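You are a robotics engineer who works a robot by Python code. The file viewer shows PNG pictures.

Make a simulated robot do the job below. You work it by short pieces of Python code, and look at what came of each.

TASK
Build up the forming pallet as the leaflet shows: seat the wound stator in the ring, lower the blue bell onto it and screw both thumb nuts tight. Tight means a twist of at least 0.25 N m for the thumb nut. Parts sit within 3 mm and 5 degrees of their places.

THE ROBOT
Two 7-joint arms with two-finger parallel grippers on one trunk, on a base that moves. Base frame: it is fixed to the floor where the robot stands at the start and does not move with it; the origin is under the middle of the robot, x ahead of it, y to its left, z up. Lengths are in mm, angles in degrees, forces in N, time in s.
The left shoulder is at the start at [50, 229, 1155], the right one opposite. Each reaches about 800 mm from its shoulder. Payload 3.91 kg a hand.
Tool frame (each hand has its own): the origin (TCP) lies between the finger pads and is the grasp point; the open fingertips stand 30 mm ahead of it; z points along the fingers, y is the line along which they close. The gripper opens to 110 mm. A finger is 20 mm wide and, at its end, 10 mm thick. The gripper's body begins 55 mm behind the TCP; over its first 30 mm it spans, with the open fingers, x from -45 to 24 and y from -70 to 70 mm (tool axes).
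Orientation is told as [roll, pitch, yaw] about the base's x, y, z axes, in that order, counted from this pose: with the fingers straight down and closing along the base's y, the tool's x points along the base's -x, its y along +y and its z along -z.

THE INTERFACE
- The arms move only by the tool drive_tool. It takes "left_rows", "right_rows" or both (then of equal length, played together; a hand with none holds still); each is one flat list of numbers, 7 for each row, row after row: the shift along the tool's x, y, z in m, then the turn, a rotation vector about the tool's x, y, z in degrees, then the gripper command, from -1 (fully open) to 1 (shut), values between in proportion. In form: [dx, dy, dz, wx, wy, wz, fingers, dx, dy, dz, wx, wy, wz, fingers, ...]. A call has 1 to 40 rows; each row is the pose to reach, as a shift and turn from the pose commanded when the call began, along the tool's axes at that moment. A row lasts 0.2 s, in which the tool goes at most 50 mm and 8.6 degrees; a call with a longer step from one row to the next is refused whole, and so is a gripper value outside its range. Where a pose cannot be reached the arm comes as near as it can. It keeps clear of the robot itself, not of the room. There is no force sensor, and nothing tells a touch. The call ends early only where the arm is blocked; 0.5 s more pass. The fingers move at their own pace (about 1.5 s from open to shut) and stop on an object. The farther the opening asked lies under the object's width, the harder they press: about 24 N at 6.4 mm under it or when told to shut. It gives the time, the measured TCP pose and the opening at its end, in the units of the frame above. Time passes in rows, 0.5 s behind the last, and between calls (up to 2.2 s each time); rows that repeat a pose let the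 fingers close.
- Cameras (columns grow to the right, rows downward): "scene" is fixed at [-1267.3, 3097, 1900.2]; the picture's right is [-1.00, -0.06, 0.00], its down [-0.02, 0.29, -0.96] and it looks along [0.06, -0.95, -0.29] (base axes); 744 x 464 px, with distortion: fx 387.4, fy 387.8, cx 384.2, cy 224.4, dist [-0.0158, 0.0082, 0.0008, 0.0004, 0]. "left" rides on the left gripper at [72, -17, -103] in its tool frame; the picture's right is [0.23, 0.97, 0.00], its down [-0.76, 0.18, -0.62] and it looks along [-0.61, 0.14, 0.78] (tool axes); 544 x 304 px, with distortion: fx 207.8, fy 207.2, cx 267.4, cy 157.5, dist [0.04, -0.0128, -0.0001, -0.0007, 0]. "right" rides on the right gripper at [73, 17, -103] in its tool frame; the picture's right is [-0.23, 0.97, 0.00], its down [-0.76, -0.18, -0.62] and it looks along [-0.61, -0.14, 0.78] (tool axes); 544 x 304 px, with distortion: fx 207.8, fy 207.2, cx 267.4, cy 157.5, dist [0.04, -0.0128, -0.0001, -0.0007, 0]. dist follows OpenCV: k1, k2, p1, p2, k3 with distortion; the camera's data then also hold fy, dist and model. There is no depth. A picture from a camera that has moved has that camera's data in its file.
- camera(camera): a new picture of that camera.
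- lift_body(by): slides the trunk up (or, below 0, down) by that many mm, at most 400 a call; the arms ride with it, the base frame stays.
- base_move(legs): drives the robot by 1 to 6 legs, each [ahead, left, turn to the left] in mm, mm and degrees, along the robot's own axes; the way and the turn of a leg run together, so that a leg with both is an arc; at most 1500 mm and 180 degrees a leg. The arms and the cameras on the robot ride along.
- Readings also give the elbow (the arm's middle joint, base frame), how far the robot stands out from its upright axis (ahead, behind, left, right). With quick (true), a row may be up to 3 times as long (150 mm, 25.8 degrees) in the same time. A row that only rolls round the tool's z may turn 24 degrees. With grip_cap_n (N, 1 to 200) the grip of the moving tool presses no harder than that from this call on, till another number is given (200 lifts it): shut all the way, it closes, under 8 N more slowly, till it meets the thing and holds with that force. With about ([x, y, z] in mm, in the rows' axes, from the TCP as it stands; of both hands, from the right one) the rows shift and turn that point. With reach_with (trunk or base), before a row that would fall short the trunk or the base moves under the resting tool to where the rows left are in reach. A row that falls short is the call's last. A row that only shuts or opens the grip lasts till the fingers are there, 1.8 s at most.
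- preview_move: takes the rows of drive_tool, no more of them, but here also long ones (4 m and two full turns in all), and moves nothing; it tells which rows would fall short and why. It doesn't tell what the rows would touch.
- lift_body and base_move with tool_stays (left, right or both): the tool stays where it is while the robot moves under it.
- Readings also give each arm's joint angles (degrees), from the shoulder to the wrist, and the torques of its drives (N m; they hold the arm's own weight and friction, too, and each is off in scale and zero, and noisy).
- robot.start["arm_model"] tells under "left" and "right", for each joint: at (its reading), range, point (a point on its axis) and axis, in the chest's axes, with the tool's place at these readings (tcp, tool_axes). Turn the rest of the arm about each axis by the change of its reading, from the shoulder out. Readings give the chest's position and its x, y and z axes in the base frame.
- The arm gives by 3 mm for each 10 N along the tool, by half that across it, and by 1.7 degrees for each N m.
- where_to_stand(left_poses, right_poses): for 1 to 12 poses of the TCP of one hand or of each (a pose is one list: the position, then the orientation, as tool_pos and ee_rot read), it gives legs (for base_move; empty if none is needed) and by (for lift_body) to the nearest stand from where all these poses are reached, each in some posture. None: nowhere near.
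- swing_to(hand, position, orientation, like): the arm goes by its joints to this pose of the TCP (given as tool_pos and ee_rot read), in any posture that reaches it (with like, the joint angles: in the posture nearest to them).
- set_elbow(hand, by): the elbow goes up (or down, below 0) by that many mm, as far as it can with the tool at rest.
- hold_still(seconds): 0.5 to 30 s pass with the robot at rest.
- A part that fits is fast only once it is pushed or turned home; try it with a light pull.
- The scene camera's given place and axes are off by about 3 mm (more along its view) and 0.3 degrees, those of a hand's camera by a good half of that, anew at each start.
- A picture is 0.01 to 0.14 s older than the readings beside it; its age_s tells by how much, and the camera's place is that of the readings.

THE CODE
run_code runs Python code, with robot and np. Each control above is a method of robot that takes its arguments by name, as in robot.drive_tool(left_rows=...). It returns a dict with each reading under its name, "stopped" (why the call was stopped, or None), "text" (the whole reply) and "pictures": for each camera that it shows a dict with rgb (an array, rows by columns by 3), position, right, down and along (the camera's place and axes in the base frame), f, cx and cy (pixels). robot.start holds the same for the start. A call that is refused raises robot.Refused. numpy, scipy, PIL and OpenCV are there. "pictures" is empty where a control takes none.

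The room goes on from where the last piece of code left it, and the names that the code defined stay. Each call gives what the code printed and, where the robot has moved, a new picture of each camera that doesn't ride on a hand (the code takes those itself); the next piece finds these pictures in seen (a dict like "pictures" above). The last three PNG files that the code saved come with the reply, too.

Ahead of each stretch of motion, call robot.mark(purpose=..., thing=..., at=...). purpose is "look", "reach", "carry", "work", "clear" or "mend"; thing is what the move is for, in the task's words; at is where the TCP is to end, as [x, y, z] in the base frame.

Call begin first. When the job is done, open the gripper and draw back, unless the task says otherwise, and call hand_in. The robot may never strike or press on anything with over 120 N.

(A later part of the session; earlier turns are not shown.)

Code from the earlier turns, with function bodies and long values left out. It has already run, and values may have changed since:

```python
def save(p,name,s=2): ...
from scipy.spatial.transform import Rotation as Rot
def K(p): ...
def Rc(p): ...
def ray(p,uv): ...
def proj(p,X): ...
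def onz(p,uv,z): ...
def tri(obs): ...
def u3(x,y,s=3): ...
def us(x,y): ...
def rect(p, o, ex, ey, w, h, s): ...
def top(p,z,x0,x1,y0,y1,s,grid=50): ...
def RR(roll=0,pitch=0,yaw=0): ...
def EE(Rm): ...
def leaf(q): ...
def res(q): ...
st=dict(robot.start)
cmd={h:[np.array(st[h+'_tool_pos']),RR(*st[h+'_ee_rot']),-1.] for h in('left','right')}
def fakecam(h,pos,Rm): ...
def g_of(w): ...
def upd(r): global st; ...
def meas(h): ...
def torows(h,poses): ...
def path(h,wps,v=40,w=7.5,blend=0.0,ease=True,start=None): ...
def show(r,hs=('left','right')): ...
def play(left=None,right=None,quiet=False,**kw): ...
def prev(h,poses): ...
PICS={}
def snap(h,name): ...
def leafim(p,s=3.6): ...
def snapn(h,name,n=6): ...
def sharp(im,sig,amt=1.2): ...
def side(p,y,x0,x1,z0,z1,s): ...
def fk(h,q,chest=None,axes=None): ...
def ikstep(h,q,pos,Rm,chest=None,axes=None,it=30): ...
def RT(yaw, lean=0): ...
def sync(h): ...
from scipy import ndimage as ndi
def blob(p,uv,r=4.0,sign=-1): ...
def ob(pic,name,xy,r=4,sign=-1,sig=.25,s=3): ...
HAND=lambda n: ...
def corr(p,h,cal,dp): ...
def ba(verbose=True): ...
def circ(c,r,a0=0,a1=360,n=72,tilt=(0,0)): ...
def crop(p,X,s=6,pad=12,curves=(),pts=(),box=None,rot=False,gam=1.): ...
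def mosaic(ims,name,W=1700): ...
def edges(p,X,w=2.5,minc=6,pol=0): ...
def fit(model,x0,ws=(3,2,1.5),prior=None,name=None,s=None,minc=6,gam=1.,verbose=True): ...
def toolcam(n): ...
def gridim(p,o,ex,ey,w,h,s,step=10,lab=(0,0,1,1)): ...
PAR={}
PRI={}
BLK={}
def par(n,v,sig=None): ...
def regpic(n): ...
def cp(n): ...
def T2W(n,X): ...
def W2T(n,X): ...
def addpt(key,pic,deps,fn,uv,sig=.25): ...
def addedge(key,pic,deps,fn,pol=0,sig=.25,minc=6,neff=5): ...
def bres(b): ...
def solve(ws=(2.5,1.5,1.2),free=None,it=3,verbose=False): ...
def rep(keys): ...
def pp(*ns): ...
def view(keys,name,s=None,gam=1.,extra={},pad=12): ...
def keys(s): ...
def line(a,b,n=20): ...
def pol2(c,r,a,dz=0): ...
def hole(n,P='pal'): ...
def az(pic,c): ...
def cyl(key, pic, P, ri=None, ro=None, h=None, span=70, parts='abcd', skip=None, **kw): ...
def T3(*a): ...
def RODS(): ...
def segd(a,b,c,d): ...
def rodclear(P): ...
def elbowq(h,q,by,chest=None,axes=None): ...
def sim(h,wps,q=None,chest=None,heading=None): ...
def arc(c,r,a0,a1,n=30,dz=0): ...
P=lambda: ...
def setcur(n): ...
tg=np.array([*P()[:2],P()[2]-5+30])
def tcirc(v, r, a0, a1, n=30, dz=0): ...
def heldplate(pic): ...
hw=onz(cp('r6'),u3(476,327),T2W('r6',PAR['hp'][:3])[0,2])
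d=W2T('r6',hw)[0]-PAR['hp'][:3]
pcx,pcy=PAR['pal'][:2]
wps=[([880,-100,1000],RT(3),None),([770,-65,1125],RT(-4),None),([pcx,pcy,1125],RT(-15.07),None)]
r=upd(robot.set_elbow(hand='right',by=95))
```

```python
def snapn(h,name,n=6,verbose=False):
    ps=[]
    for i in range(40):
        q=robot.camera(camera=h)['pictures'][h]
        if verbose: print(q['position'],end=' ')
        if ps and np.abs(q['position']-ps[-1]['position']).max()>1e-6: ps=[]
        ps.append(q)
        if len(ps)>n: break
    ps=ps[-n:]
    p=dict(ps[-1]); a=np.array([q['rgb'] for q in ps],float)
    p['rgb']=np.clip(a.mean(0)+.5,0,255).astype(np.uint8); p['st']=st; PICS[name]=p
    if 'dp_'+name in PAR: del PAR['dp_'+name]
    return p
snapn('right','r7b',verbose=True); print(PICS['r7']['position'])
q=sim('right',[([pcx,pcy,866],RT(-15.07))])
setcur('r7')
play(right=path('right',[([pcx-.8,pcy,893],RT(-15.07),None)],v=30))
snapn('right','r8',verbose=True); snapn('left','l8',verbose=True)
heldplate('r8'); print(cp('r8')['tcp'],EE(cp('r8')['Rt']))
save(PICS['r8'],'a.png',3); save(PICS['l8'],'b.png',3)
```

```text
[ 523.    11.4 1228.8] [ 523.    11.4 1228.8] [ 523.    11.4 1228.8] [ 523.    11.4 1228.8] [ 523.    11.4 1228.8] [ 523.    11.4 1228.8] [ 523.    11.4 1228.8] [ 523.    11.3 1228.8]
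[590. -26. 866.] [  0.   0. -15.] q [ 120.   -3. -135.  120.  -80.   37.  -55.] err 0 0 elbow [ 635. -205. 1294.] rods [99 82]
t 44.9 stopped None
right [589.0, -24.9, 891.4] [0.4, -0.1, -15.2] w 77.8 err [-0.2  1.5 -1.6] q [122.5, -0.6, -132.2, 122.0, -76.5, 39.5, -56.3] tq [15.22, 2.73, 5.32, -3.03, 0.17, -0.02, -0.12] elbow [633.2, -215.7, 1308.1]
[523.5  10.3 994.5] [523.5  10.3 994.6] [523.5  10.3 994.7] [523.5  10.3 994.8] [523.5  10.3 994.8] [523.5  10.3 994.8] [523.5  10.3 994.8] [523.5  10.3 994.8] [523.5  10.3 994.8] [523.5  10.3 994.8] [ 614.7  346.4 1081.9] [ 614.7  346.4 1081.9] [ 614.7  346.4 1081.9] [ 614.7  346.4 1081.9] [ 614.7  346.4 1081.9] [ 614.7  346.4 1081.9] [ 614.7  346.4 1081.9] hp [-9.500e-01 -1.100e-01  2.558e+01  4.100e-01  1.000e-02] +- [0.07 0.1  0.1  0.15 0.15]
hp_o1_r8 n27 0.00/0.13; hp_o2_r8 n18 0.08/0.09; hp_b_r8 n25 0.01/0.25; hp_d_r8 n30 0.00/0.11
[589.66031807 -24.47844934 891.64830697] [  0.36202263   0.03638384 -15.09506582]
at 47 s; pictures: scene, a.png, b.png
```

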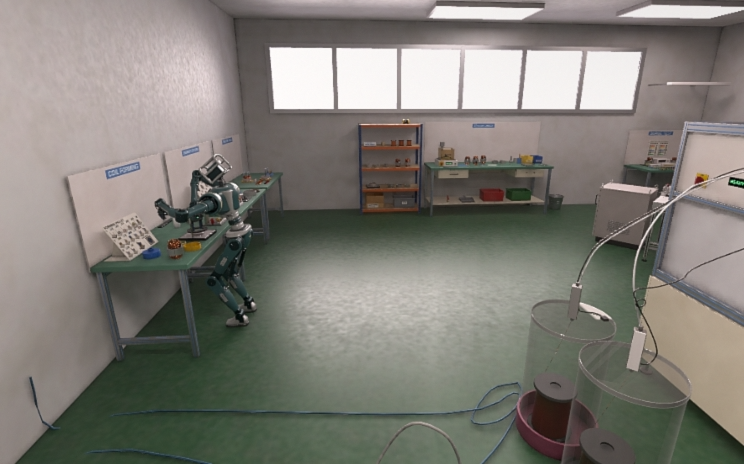

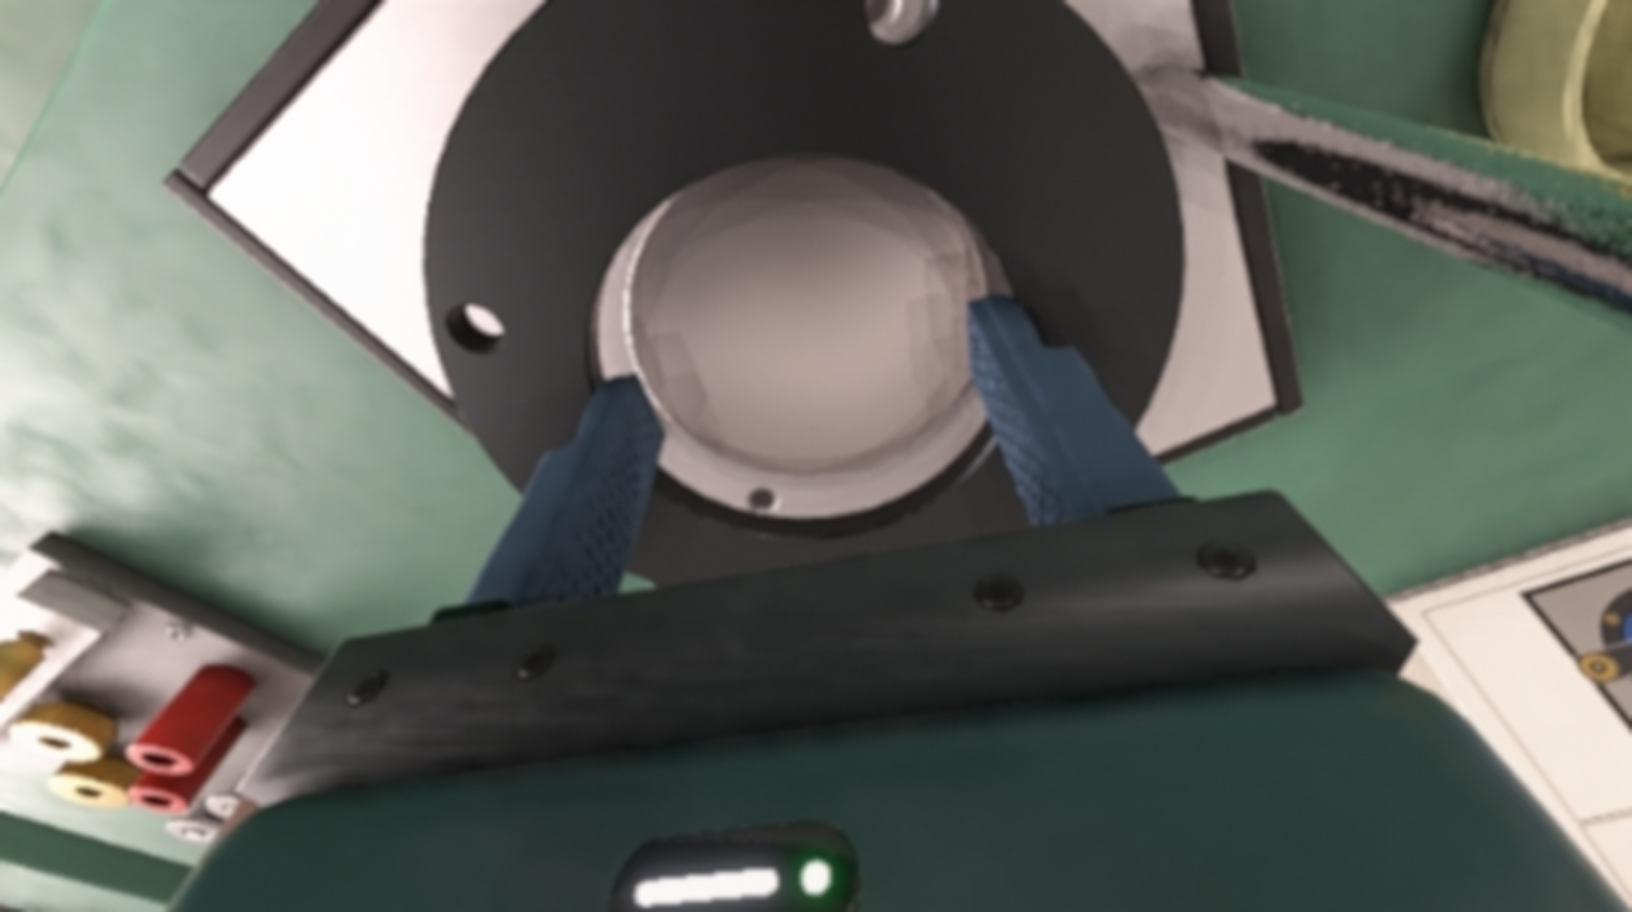

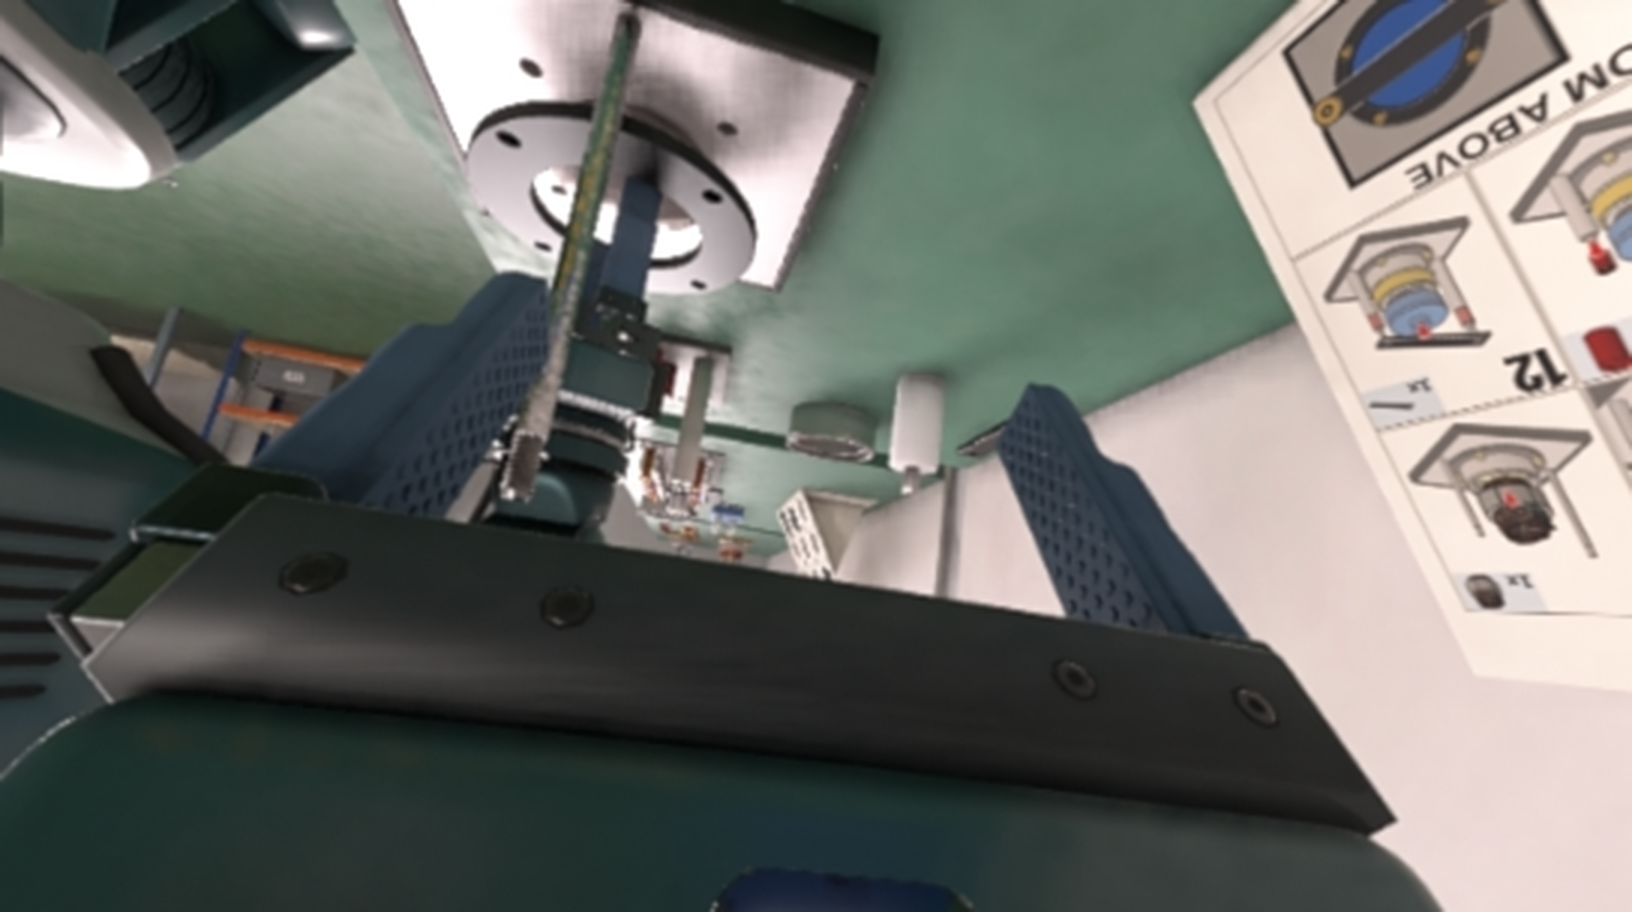

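```python
def regpic(n):
    if 'dp_'+n not in PAR:
        p=PICS[n]; h=HAND(n); m=np.zeros(6); sg=[.7]*3+[.13]*3
        if 'st' in p:
            q=corr(p,h,np.zeros(6),np.zeros(6)); s_=p['st']
            d=np.r_[np.array(s_[h+'_tool_pos'])-q['tcp'],Rot.from_matrix(RR(*s_[h+'_ee_rot'])@q['Rt'].T).as_rotvec(degrees=True)]
            if np.abs(d[:3]).max()<4.5 and np.abs(d[3:]).max()<.8: m=d/2; sg=[.6]*3+[.11]*3
        par('dp_'+n,m,sg)
for n in PAR:
    if n.startswith('dp_'): PRI[n]=(PRI[n][0],np.array([.7]*3+[.13]*3))
for n,d in dict(r4=(-.7,-.8,-1),r5=(-2.5,.55,-1)).items(): PRI['dp_'+n][0][:3]=np.array(d)/2
par('boss',[48.5,16],[2,2])
def bosstop(a0,a1,n=30): p=PAR['pal']; return arc(p,PAR['boss'][0],a0,a1,n,dz=PAR['boss'][1])
for n,xy in dict(hNL=(531,68),hFL=(727,129),hNR=(559,189)).items():
    addpt('pal_%s_l8'%n,'l8',['pal'],lambda n=n:hole(n),blob(PICS['l8'],u3(*xy),4.5 if n!='hNR' else 3),.2)
addpt('pal_hFR_r8','r8',['pal'],lambda:hole('hFR'),blob(PICS['r8'],u3(762,498),5.5),.3)
addpt('pal_hFR_r7','r7',['pal'],lambda:hole('hFR'),blob(PICS['r7'],u3(782,266),4.5),.25)
addpt('cNR_r8','r8',['cNR'],lambda:PAR['cNR'],u3(210,195),.6);addpt('cFL_r8','r8',['cFL'],lambda:PAR['cFL'],u3(1274,404),.6)
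addedge('boss_r8','r8',['pal','boss'],lambda:bosstop(-85,20),pol=0,minc=3)
addedge('boss_r7','r7',['pal','boss'],lambda:bosstop(-90,30),pol=0,minc=2)
addedge('boss_l6a','l6',['pal','boss'],lambda:bosstop(10,70)); addedge('boss_l6b','l6',['pal','boss'],lambda:bosstop(115,160))
par('hpyaw',[115])
def hph(k): return T2W('r8',tcirc(PAR['hp'],PAR['pal'][4],PAR['hpyaw'][0]+90*k,0,1))
hs=[(508,139),(712,196),(698,284),(542,245)]
for xy in hs:
    k=int(np.argmin([np.linalg.norm(proj(cp('l8'),hph(k))[0]-u3(*xy)) for k in range(4)]))
    addpt('hp_h%d_l8'%k,'l8',['hp','hpyaw','dp_r8','pal'],lambda k=k:hph(k),blob(PICS['l8'],u3(*xy),5.5),.3)
solve(ws=(3,2,1.5)); pp('left','right','pal','boss','hp','hpyaw','dp_r8','dp_l8'); rep(keys('_r8')+keys('_l8')+keys('boss'))
cen=T2W('r8',PAR['hp'][:3])[0]; d=hph(0)[0]-cen
print('plate centre',cen,'offset',cen-PAR['pal'][:3],'hole angle',np.degrees(np.arctan2(d[1],d[0])),'want',PAR['pal'][3]+45)
view(keys('_r8')+keys('_l8'),'a.png',4,gam=.8,extra={'r8':[T2W('r8',np.vstack([circ(pol2(PAR['hp'],PAR['pal'][4],PAR['hpyaw'][0]+90*k),5.5,n=16) for k in range(4)]))]})
```

```text
left [-0.15  2.28  2.66 -0.17 -0.07 -0.16] +- [0.39 0.16 0.49 0.04 0.06 0.05]
right [ 1.26  0.21 -1.55  0.16  0.06  0.02] +- [0.38 0.18 0.5  0.05 0.07 0.05]
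pal [590.2  -26.31 822.21   4.87  73.82] +- [0.38 0.4  0.6  0.09 0.11]
boss [48.33 16.19] +- [0.19 0.26]
hp [-0.87 -0.12 25.62  0.39  0.14] +- [0.35 0.12 0.51 0.15 0.16]
hpyaw [114.99] +- [0.36]
dp_r8 [-1.   -0.57  0.24  0.03  0.07 -0.02] +- [0.38 0.43 0.47 0.12 0.12 0.11]
dp_l8 [ 0.01  0.21  0.49 -0.04 -0.08  0.05] +- [0.46 0.52 0.5  0.08 0.09 0.09]
hp_o1_r8 n27 0.02/0.12; hp_o2_r8 n18 0.10/0.11; hp_b_r8 n25 -0.01/0.23; hp_d_r8 n30 -0.03/0.10; pal_hFR_r8 n2 -0.23/0.64; cNR_r8 n2 0.02/0.10; cFL_r8 n2 0.63/0.63; boss_r8 n22 -0.08/0.21; pal_hNL_l8 n2 -0.14/0.14; pal_hFL_l8 n2 0.04/0.04; pal_hNR_l8 n2 0.03/0.03; hp_h3_l8 n2 -0.01/0.18; hp_h0_l8 n2 0.23/2.46; hp_h1_l8 n2 0.11/0.11; hp_h2_l8 n2 0.04/0.12; boss_r8 n22 -0.08/0.21; boss_r7 n28 0.12/0.19; boss_l6a n28 0.03/0.10; boss_l6b n30 0.02/0.10
plate centre [589.46455288 -25.22035418 866.26674733] offset [-0.73241416  1.08571089 44.06150155] hole angle 49.90388442380266 want 49.86945334032281
at 47 s; pictures: a.png
```

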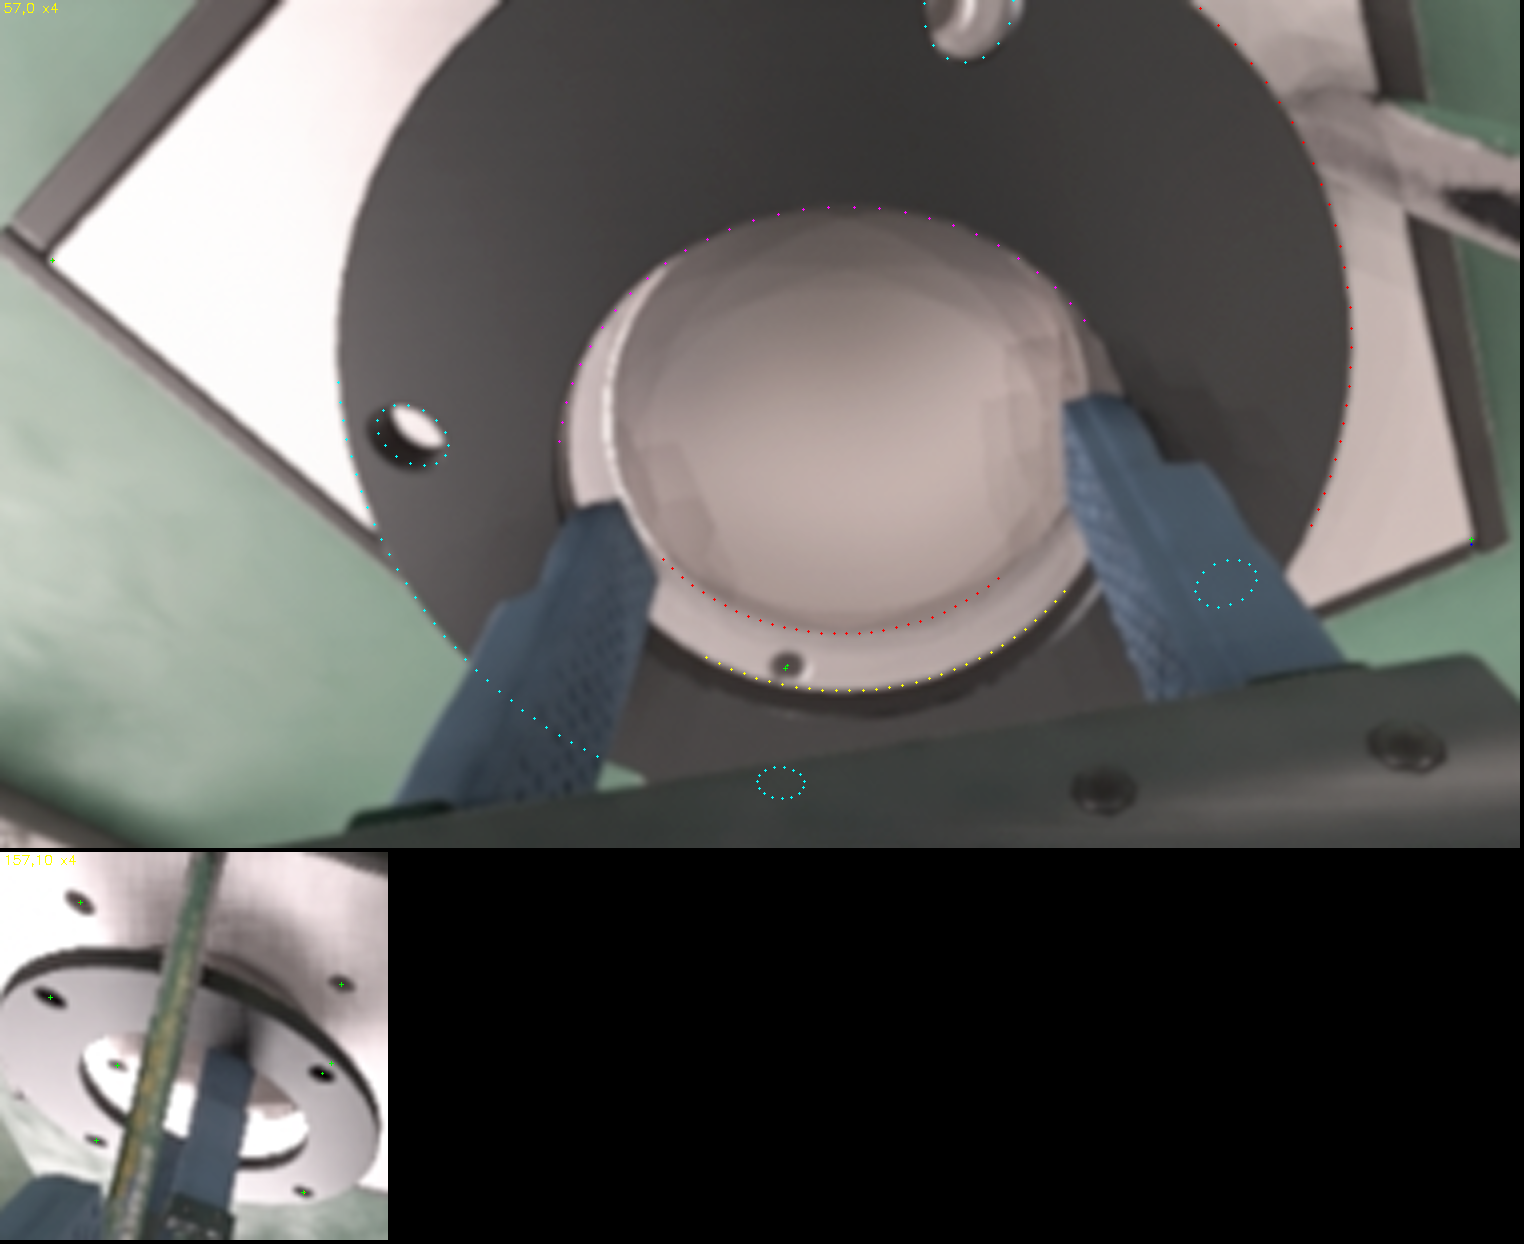

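```python
del BLK['hp_h0_l8']
setcur('r8'); c=cmd['right'][0].copy(); Rk=cmd['right'][1]
tg=c+np.r_[PAR['pal'][:2]-cen[:2],0]; tg[2]=PAR['pal'][2]+PAR['boss'][1]+30+.3
Rk=RT(EE(Rk)[2]-.03)
play(right=path('right',[([tg[0],tg[1],tg[2]+10],Rk,None),(tg,Rk,None)],v=7))
snapn('right','r9'); snapn('left','l9')
print(cp('r9')['tcp'],EE(cp('r9')['Rt']))
mosaic([crop(cp('r9'),None,4,box=(110,0,430,200),gam=.7),crop(cp('l9'),None,8,box=(150,5,265,105),rot=True,gam=.9)],'a.png',1400)
```

```text
t 50.5 stopped None
right [590.0, -25.0, 870.8] [0.0, -0.3, -15.2] w 77.8 err [0.6 1.1 2.1] q [120.0, -2.6, -134.6, 120.6, -79.7, 37.8, -54.1] tq [13.84, 2.82, 4.34, -2.08, 0.14, 0.07, -0.11] elbow [637.3, -207.9, 1295.8]
[589.96764102 -25.42232173 870.6968592 ] [-1.46001790e-02 -1.83358916e-01 -1.51642790e+01]
at 56 s; pictures: scene, a.png
```

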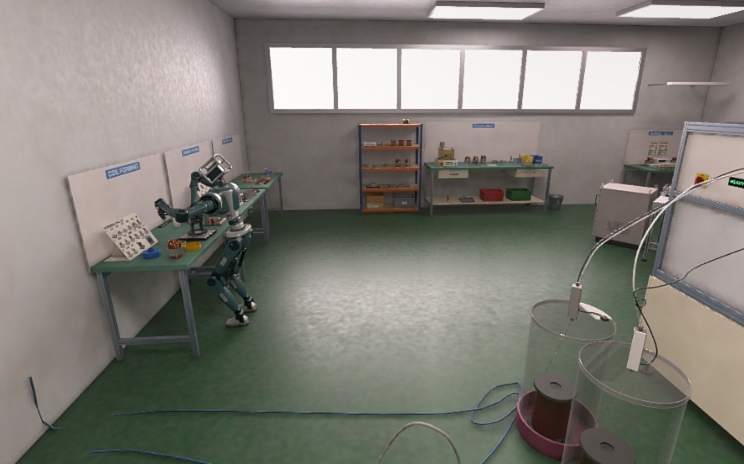

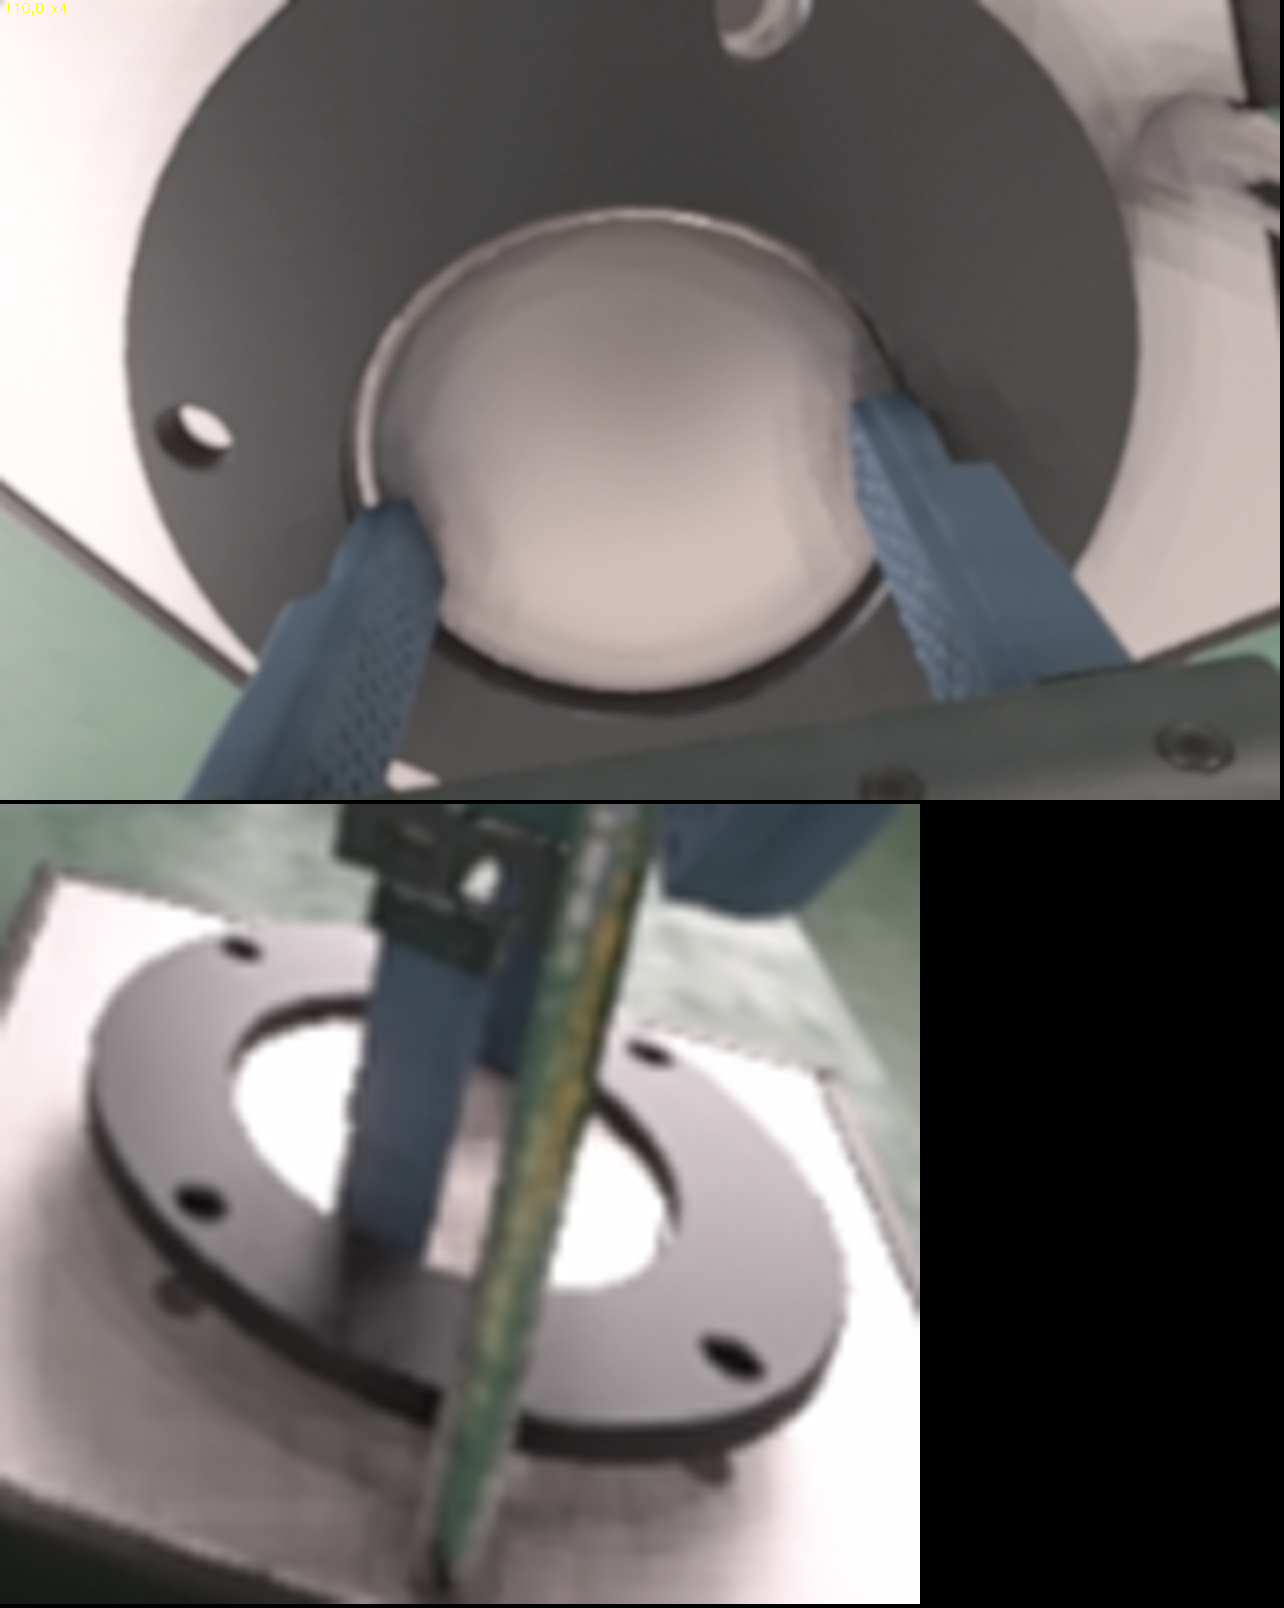

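```python
c=cmd['right'][0].copy()
play(right=path('right',[(c+[0,-.5,-2.5],None,None)],v=1.5))
c=cmd['right'][0].copy()
if st['right_tool_pos'][2]<870:
    robot.mark(purpose='clear',thing='black base plate',at=[590,-26,930])
    play(right=[(c,cmd['right'][1],g_of(68))]+path('right',[(c+[0,0,45],None,g_of(50))],v=25,start=[c,cmd['right'][1],g_of(68)]))
snapn('right','r10'); snapn('left','l10')
print(cp('r10')['tcp'],EE(cp('r10')['Rt']))
mosaic([crop(cp('r10'),None,5,box=(130,0,410,200),gam=.7),crop(cp('l10'),None,8,box=(150,5,265,105),rot=True,gam=.9)],'a.png',1400)
```

```text
t 58.8 stopped None
right [590.0, -25.0, 870.8] [0.0, -0.3, -15.2] w 77.8 err [0.6 1.6 4.6] q [120.0, -2.5, -134.6, 120.6, -79.7, 37.8, -54.2] tq [11.51, 2.23, 2.05, -1.16, -0.11, 0.07, -0.13] elbow [637.3, -207.9, 1295.8]
[589.97588594 -25.41595369 870.64995959] [-1.04626329e-02 -1.86751233e-01 -1.51636079e+01]
at 61 s; pictures: scene, a.png
```

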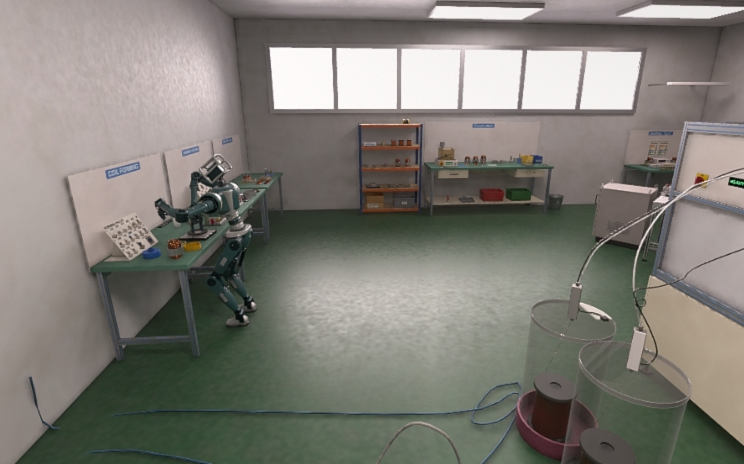

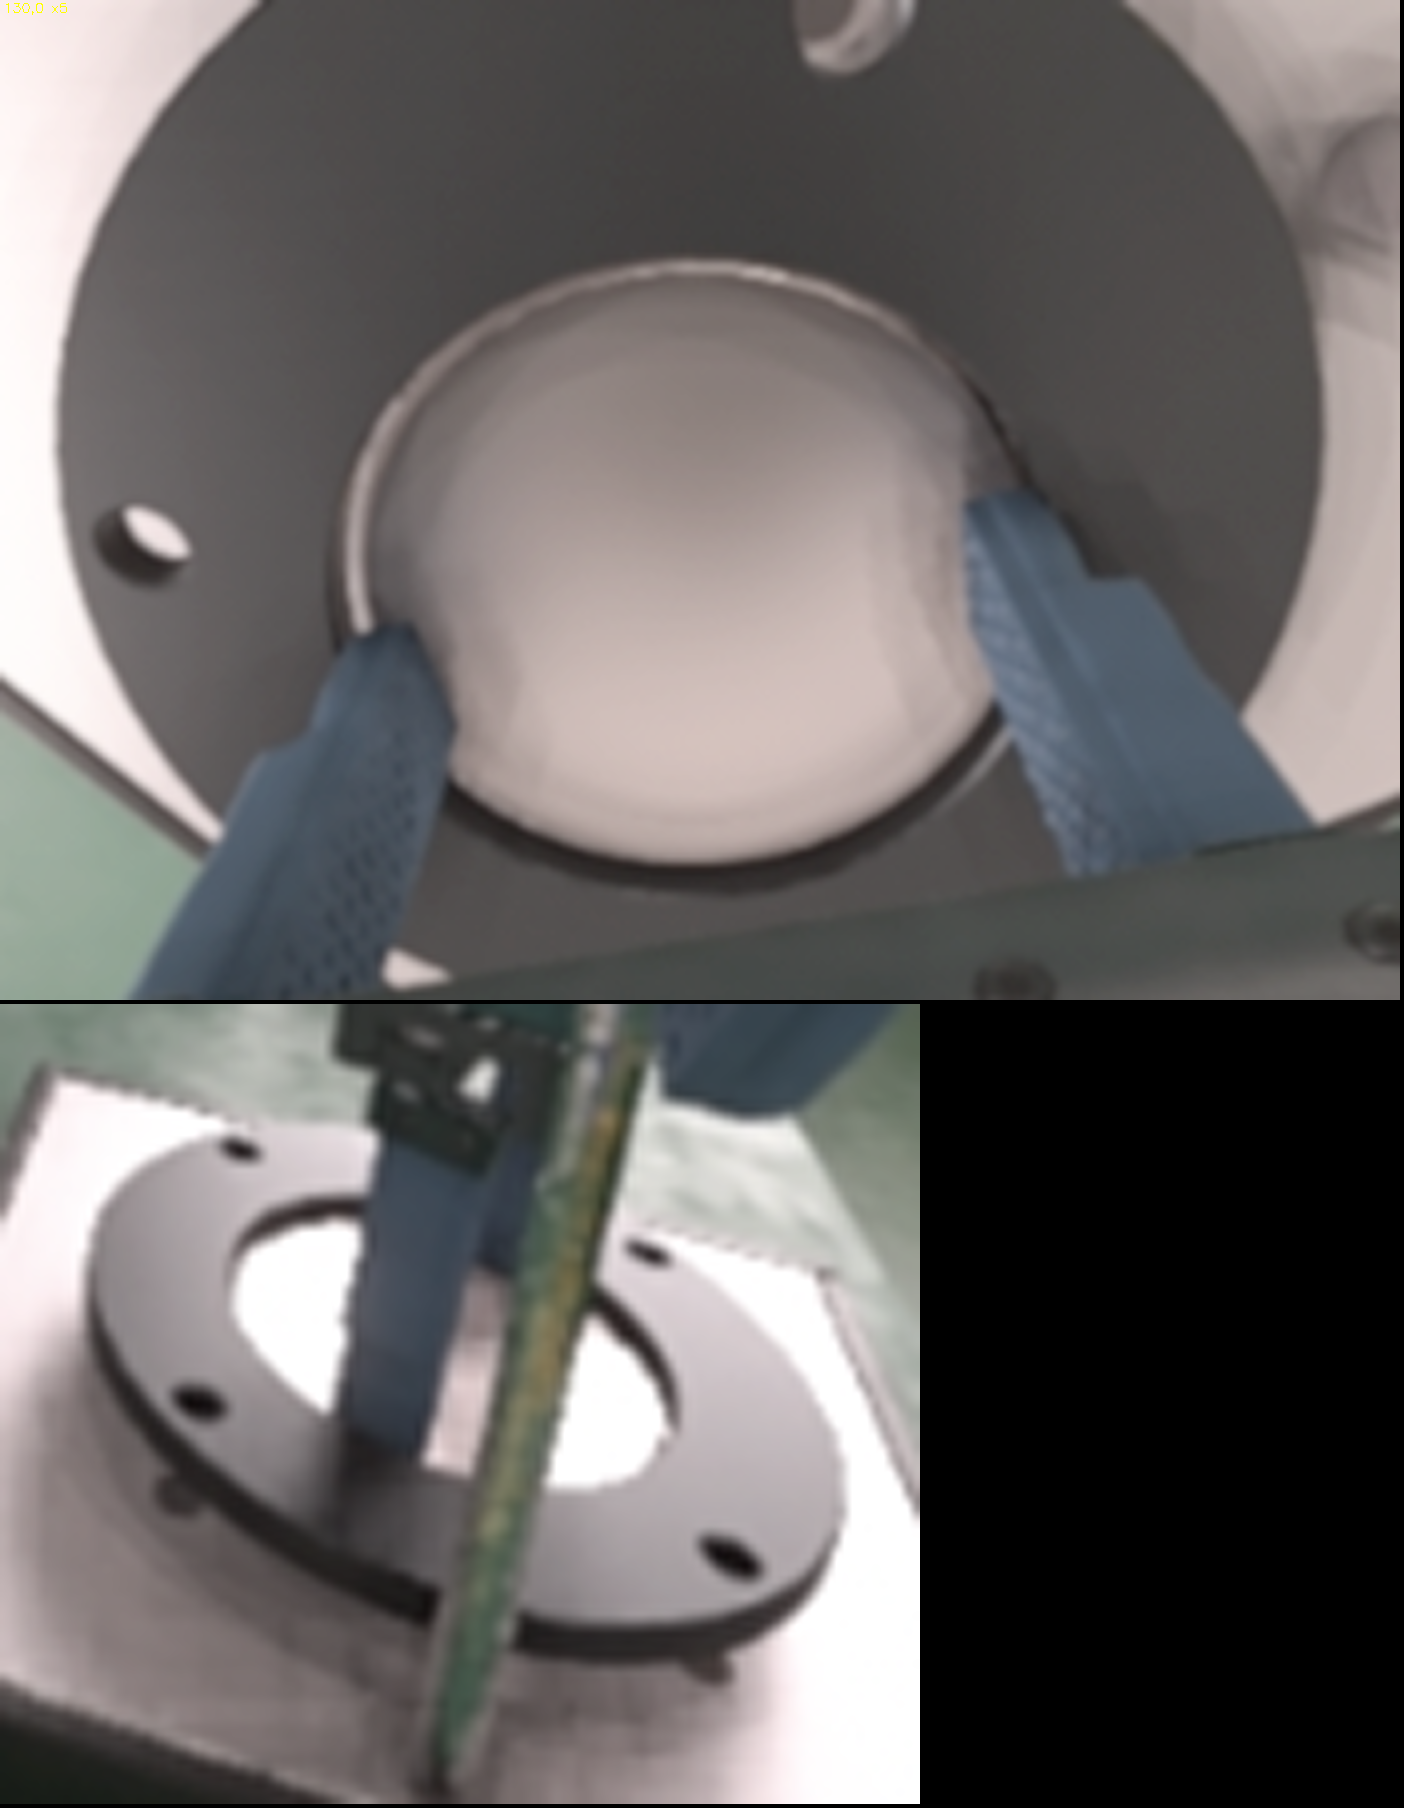

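```python
pic='r10'
def prof(pic,ang,r0,r1,z,name=None):
    X=np.array([[r*np.cos(np.radians(ang)),r*np.sin(np.radians(ang)),0] for r in np.arange(r0,r1,.5)])+[PAR['hp'][0],PAR['hp'][1],z]
    q=proj(cp(pic),T2W(pic,X)); p=cp(pic)
    return ndi.map_coordinates(p['_f'][0],[q[:,1],q[:,0]],order=3,prefilter=False).round().astype(int)
print(np.arange(42,56,.5))
for ang in(-60,-30,0,30,60,150,180,210):
    for n in('r8','r10'): print(ang,n,prof(n,ang,42,56,33.5))
print(W2T('r10',PAR['pal'][:3]+[0,0,PAR['boss'][1]]))
ims=[gridim(toolcam(n),[-60,-60,32],[0,1,0],[1,0,0],120,120,7,10,(-60,-60,1,1)) for n in('r8','r10')]
mosaic([(255*(i/255.)**.7).astype(np.uint8) for i in ims],'a.png',1800)
```

```text
[42.  42.5 43.  43.5 44.  44.5 45.  45.5 46.  46.5 47.  47.5 48.  48.5
 49.  49.5 50.  50.5 51.  51.5 52.  52.5 53.  53.5 54.  54.5 55.  55.5]
-60 r8 [118 129 157 200 230 231 210 192 186 188 190 192 194 196 198 194 175 142
 113  93  77  62  56  58  60  60  60  60]
-60 r10 [ 77  75  73  72  72  72  72  72  69  66  64  69  87 110 129 138 128 102
  77  64  58  53  53  56  56  57  57  57]
-30 r8 [101 101 101 102 102 103 103 103 102 102 116 152 183 186 168 137  94  57
  47  48  48  48  48  48  49  49  49  50]
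-30 r10 [ 88  86  86  84  83  80  78  73  68  67  71  81  93 101 105  94  69  51
  46  46  46  46  46  46  46  47  47  48]
0 r8 [84 82 82 82 79 75 72 70 69 68 67 66 63 54 44 40 39 40 40 40 41 41 41 40
 40 41 41 41]
0 r10 [96 95 93 91 87 82 77 72 71 76 91 97 86 67 49 40 38 38 38 38 39 38 38 39
 39 39 39 39]
30 r8 [97 93 91 89 85 80 77 76 76 74 72 72 69 61 49 41 37 37 37 37 37 37 38 37
 37 38 37 38]
30 r10 [ 92  90  89  87  82  76  73  72  69  72  92 116 112  84  55  41  36  36
  36  36  36  36  36  36  36  37  37  36]
60 r8 [128 133 138 140 141 142 145 147 142 133 125 121 116 105  89  76  63  52
  45  43  43  43  43  43  43  44  44  44]
60 r10 [92 92 90 90 88 86 84 81 77 71 65 62 59 50 39 36 42 44 43 41 41 41 42 42
 41 42 43 43]
150 r8 [160 161 160 160 160 161 161 161 161 161 162 162 160 153 141 122  97  72
  53  41  37  36  37  37  37  37  38  40]
150 r10 [166 165 165 165 164 163 162 161 157 152 146 140 132 122 109  92  72  52
  37  27  24  24  25  26  26  28  30  35]
180 r8 [170 169 169 168 168 168 169 170 171 171 171 169 165 156 142 123 101  78
  58  45  37  35  35  35  36  36  35  35]
180 r10 [171 170 169 169 167 166 163 160 156 151 145 138 130 119 105  88  70  52
  37  27  22  21  21  22  23  25  25  26]
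210 r8 [ 71  64  62  62  62  63  63  64  67  73  81  92 104 114 119 117 106  90
  72  55  43  37  36  36  36  36  36  35]
210 r10 [166 166 165 163 162 160 158 155 152 147 142 135 126 115 103  87  71  54
  39  29  22  20  20  21  22  23  23  23]
[[-0.34108932 -0.7954009  32.25378797]]
at 61 s; pictures: a.png
```

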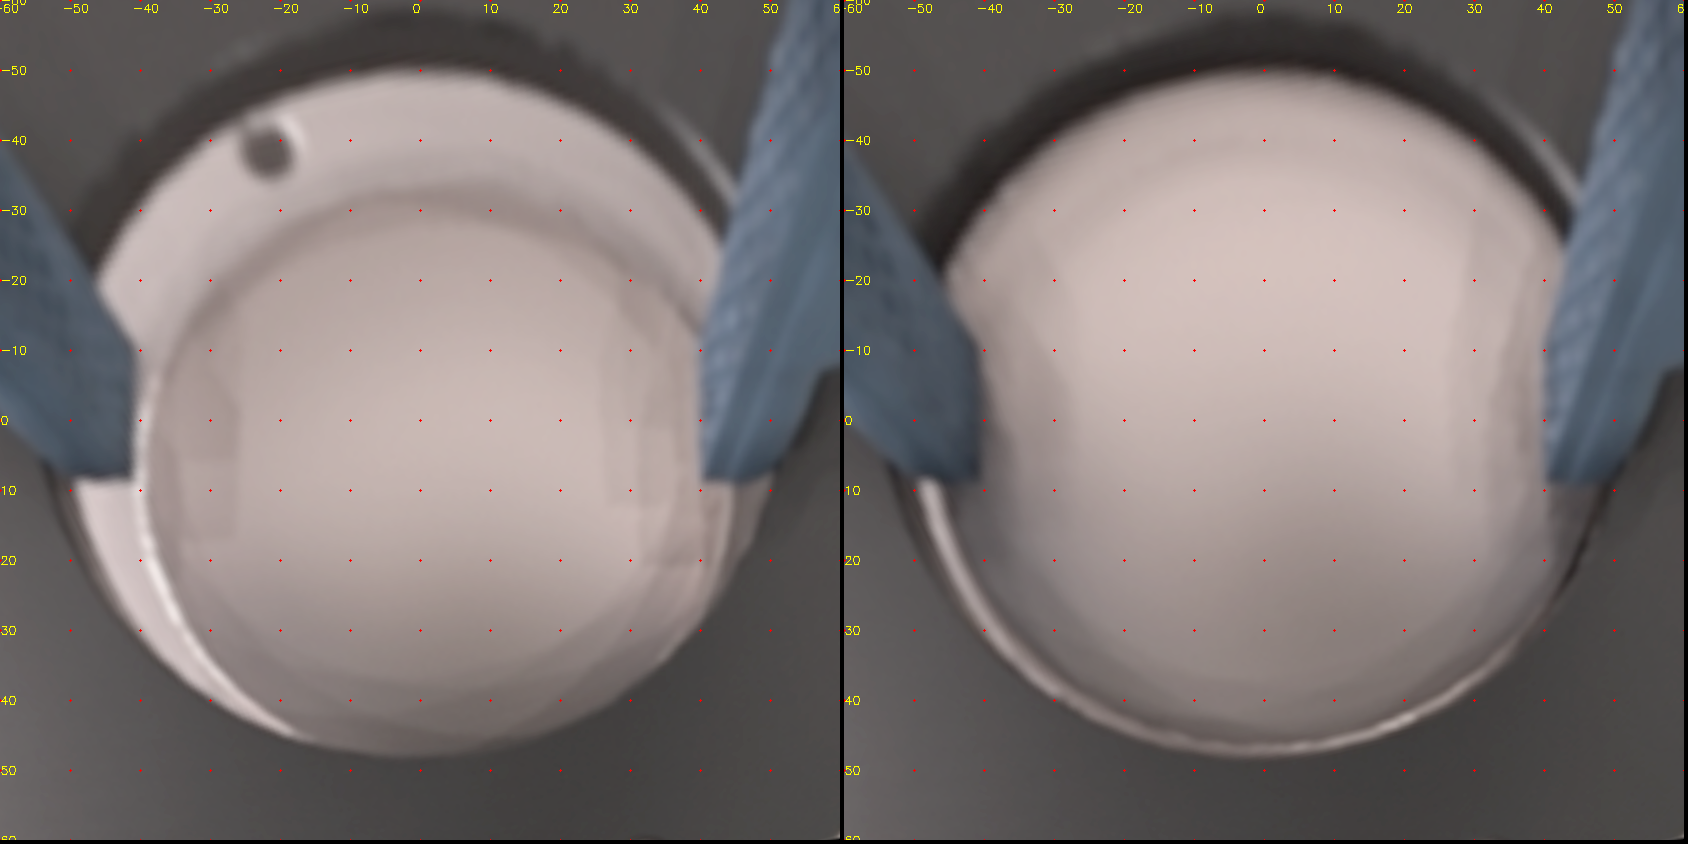

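```python
c=cmd['right'][0].copy()+[0,.5,2]; Rk=cmd['right'][1]
robot.mark(purpose='clear',thing='black base plate',at=[590,-26,915])
play(right=[(c,Rk,g_of(100)),(c,Rk,g_of(68))]+path('right',[(c+[0,0,45],None,g_of(50))],v=25,start=[c,Rk,g_of(68)]))
snapn('right','r11'); snapn('left','l11')
print(cp('r11')['tcp'],EE(cp('r11')['Rt']))
mosaic([crop(cp('r11'),None,6,box=(150,0,390,180),gam=.7),crop(cp('l11'),None,8,box=(150,5,265,105),rot=True,gam=.9)],'a.png',1500)
```

```text
t 62.8 stopped None
right [589.2, -25.9, 915.8] [0.1, -0.2, -15.2] w 50.5 err [-0.2  0.2  2.6] q [125.4, 2.2, -129.2, 122.8, -71.7, 42.9, -60.0] tq [11.6, 1.74, 3.73, -2.75, 0.14, -0.02, -0.11] elbow [620.8, -234.8, 1323.2]
[589.77553017 -26.05443796 916.38091855] [  0.02480608  -0.11839075 -15.18220603]
at 63 s; pictures: scene, a.png
```

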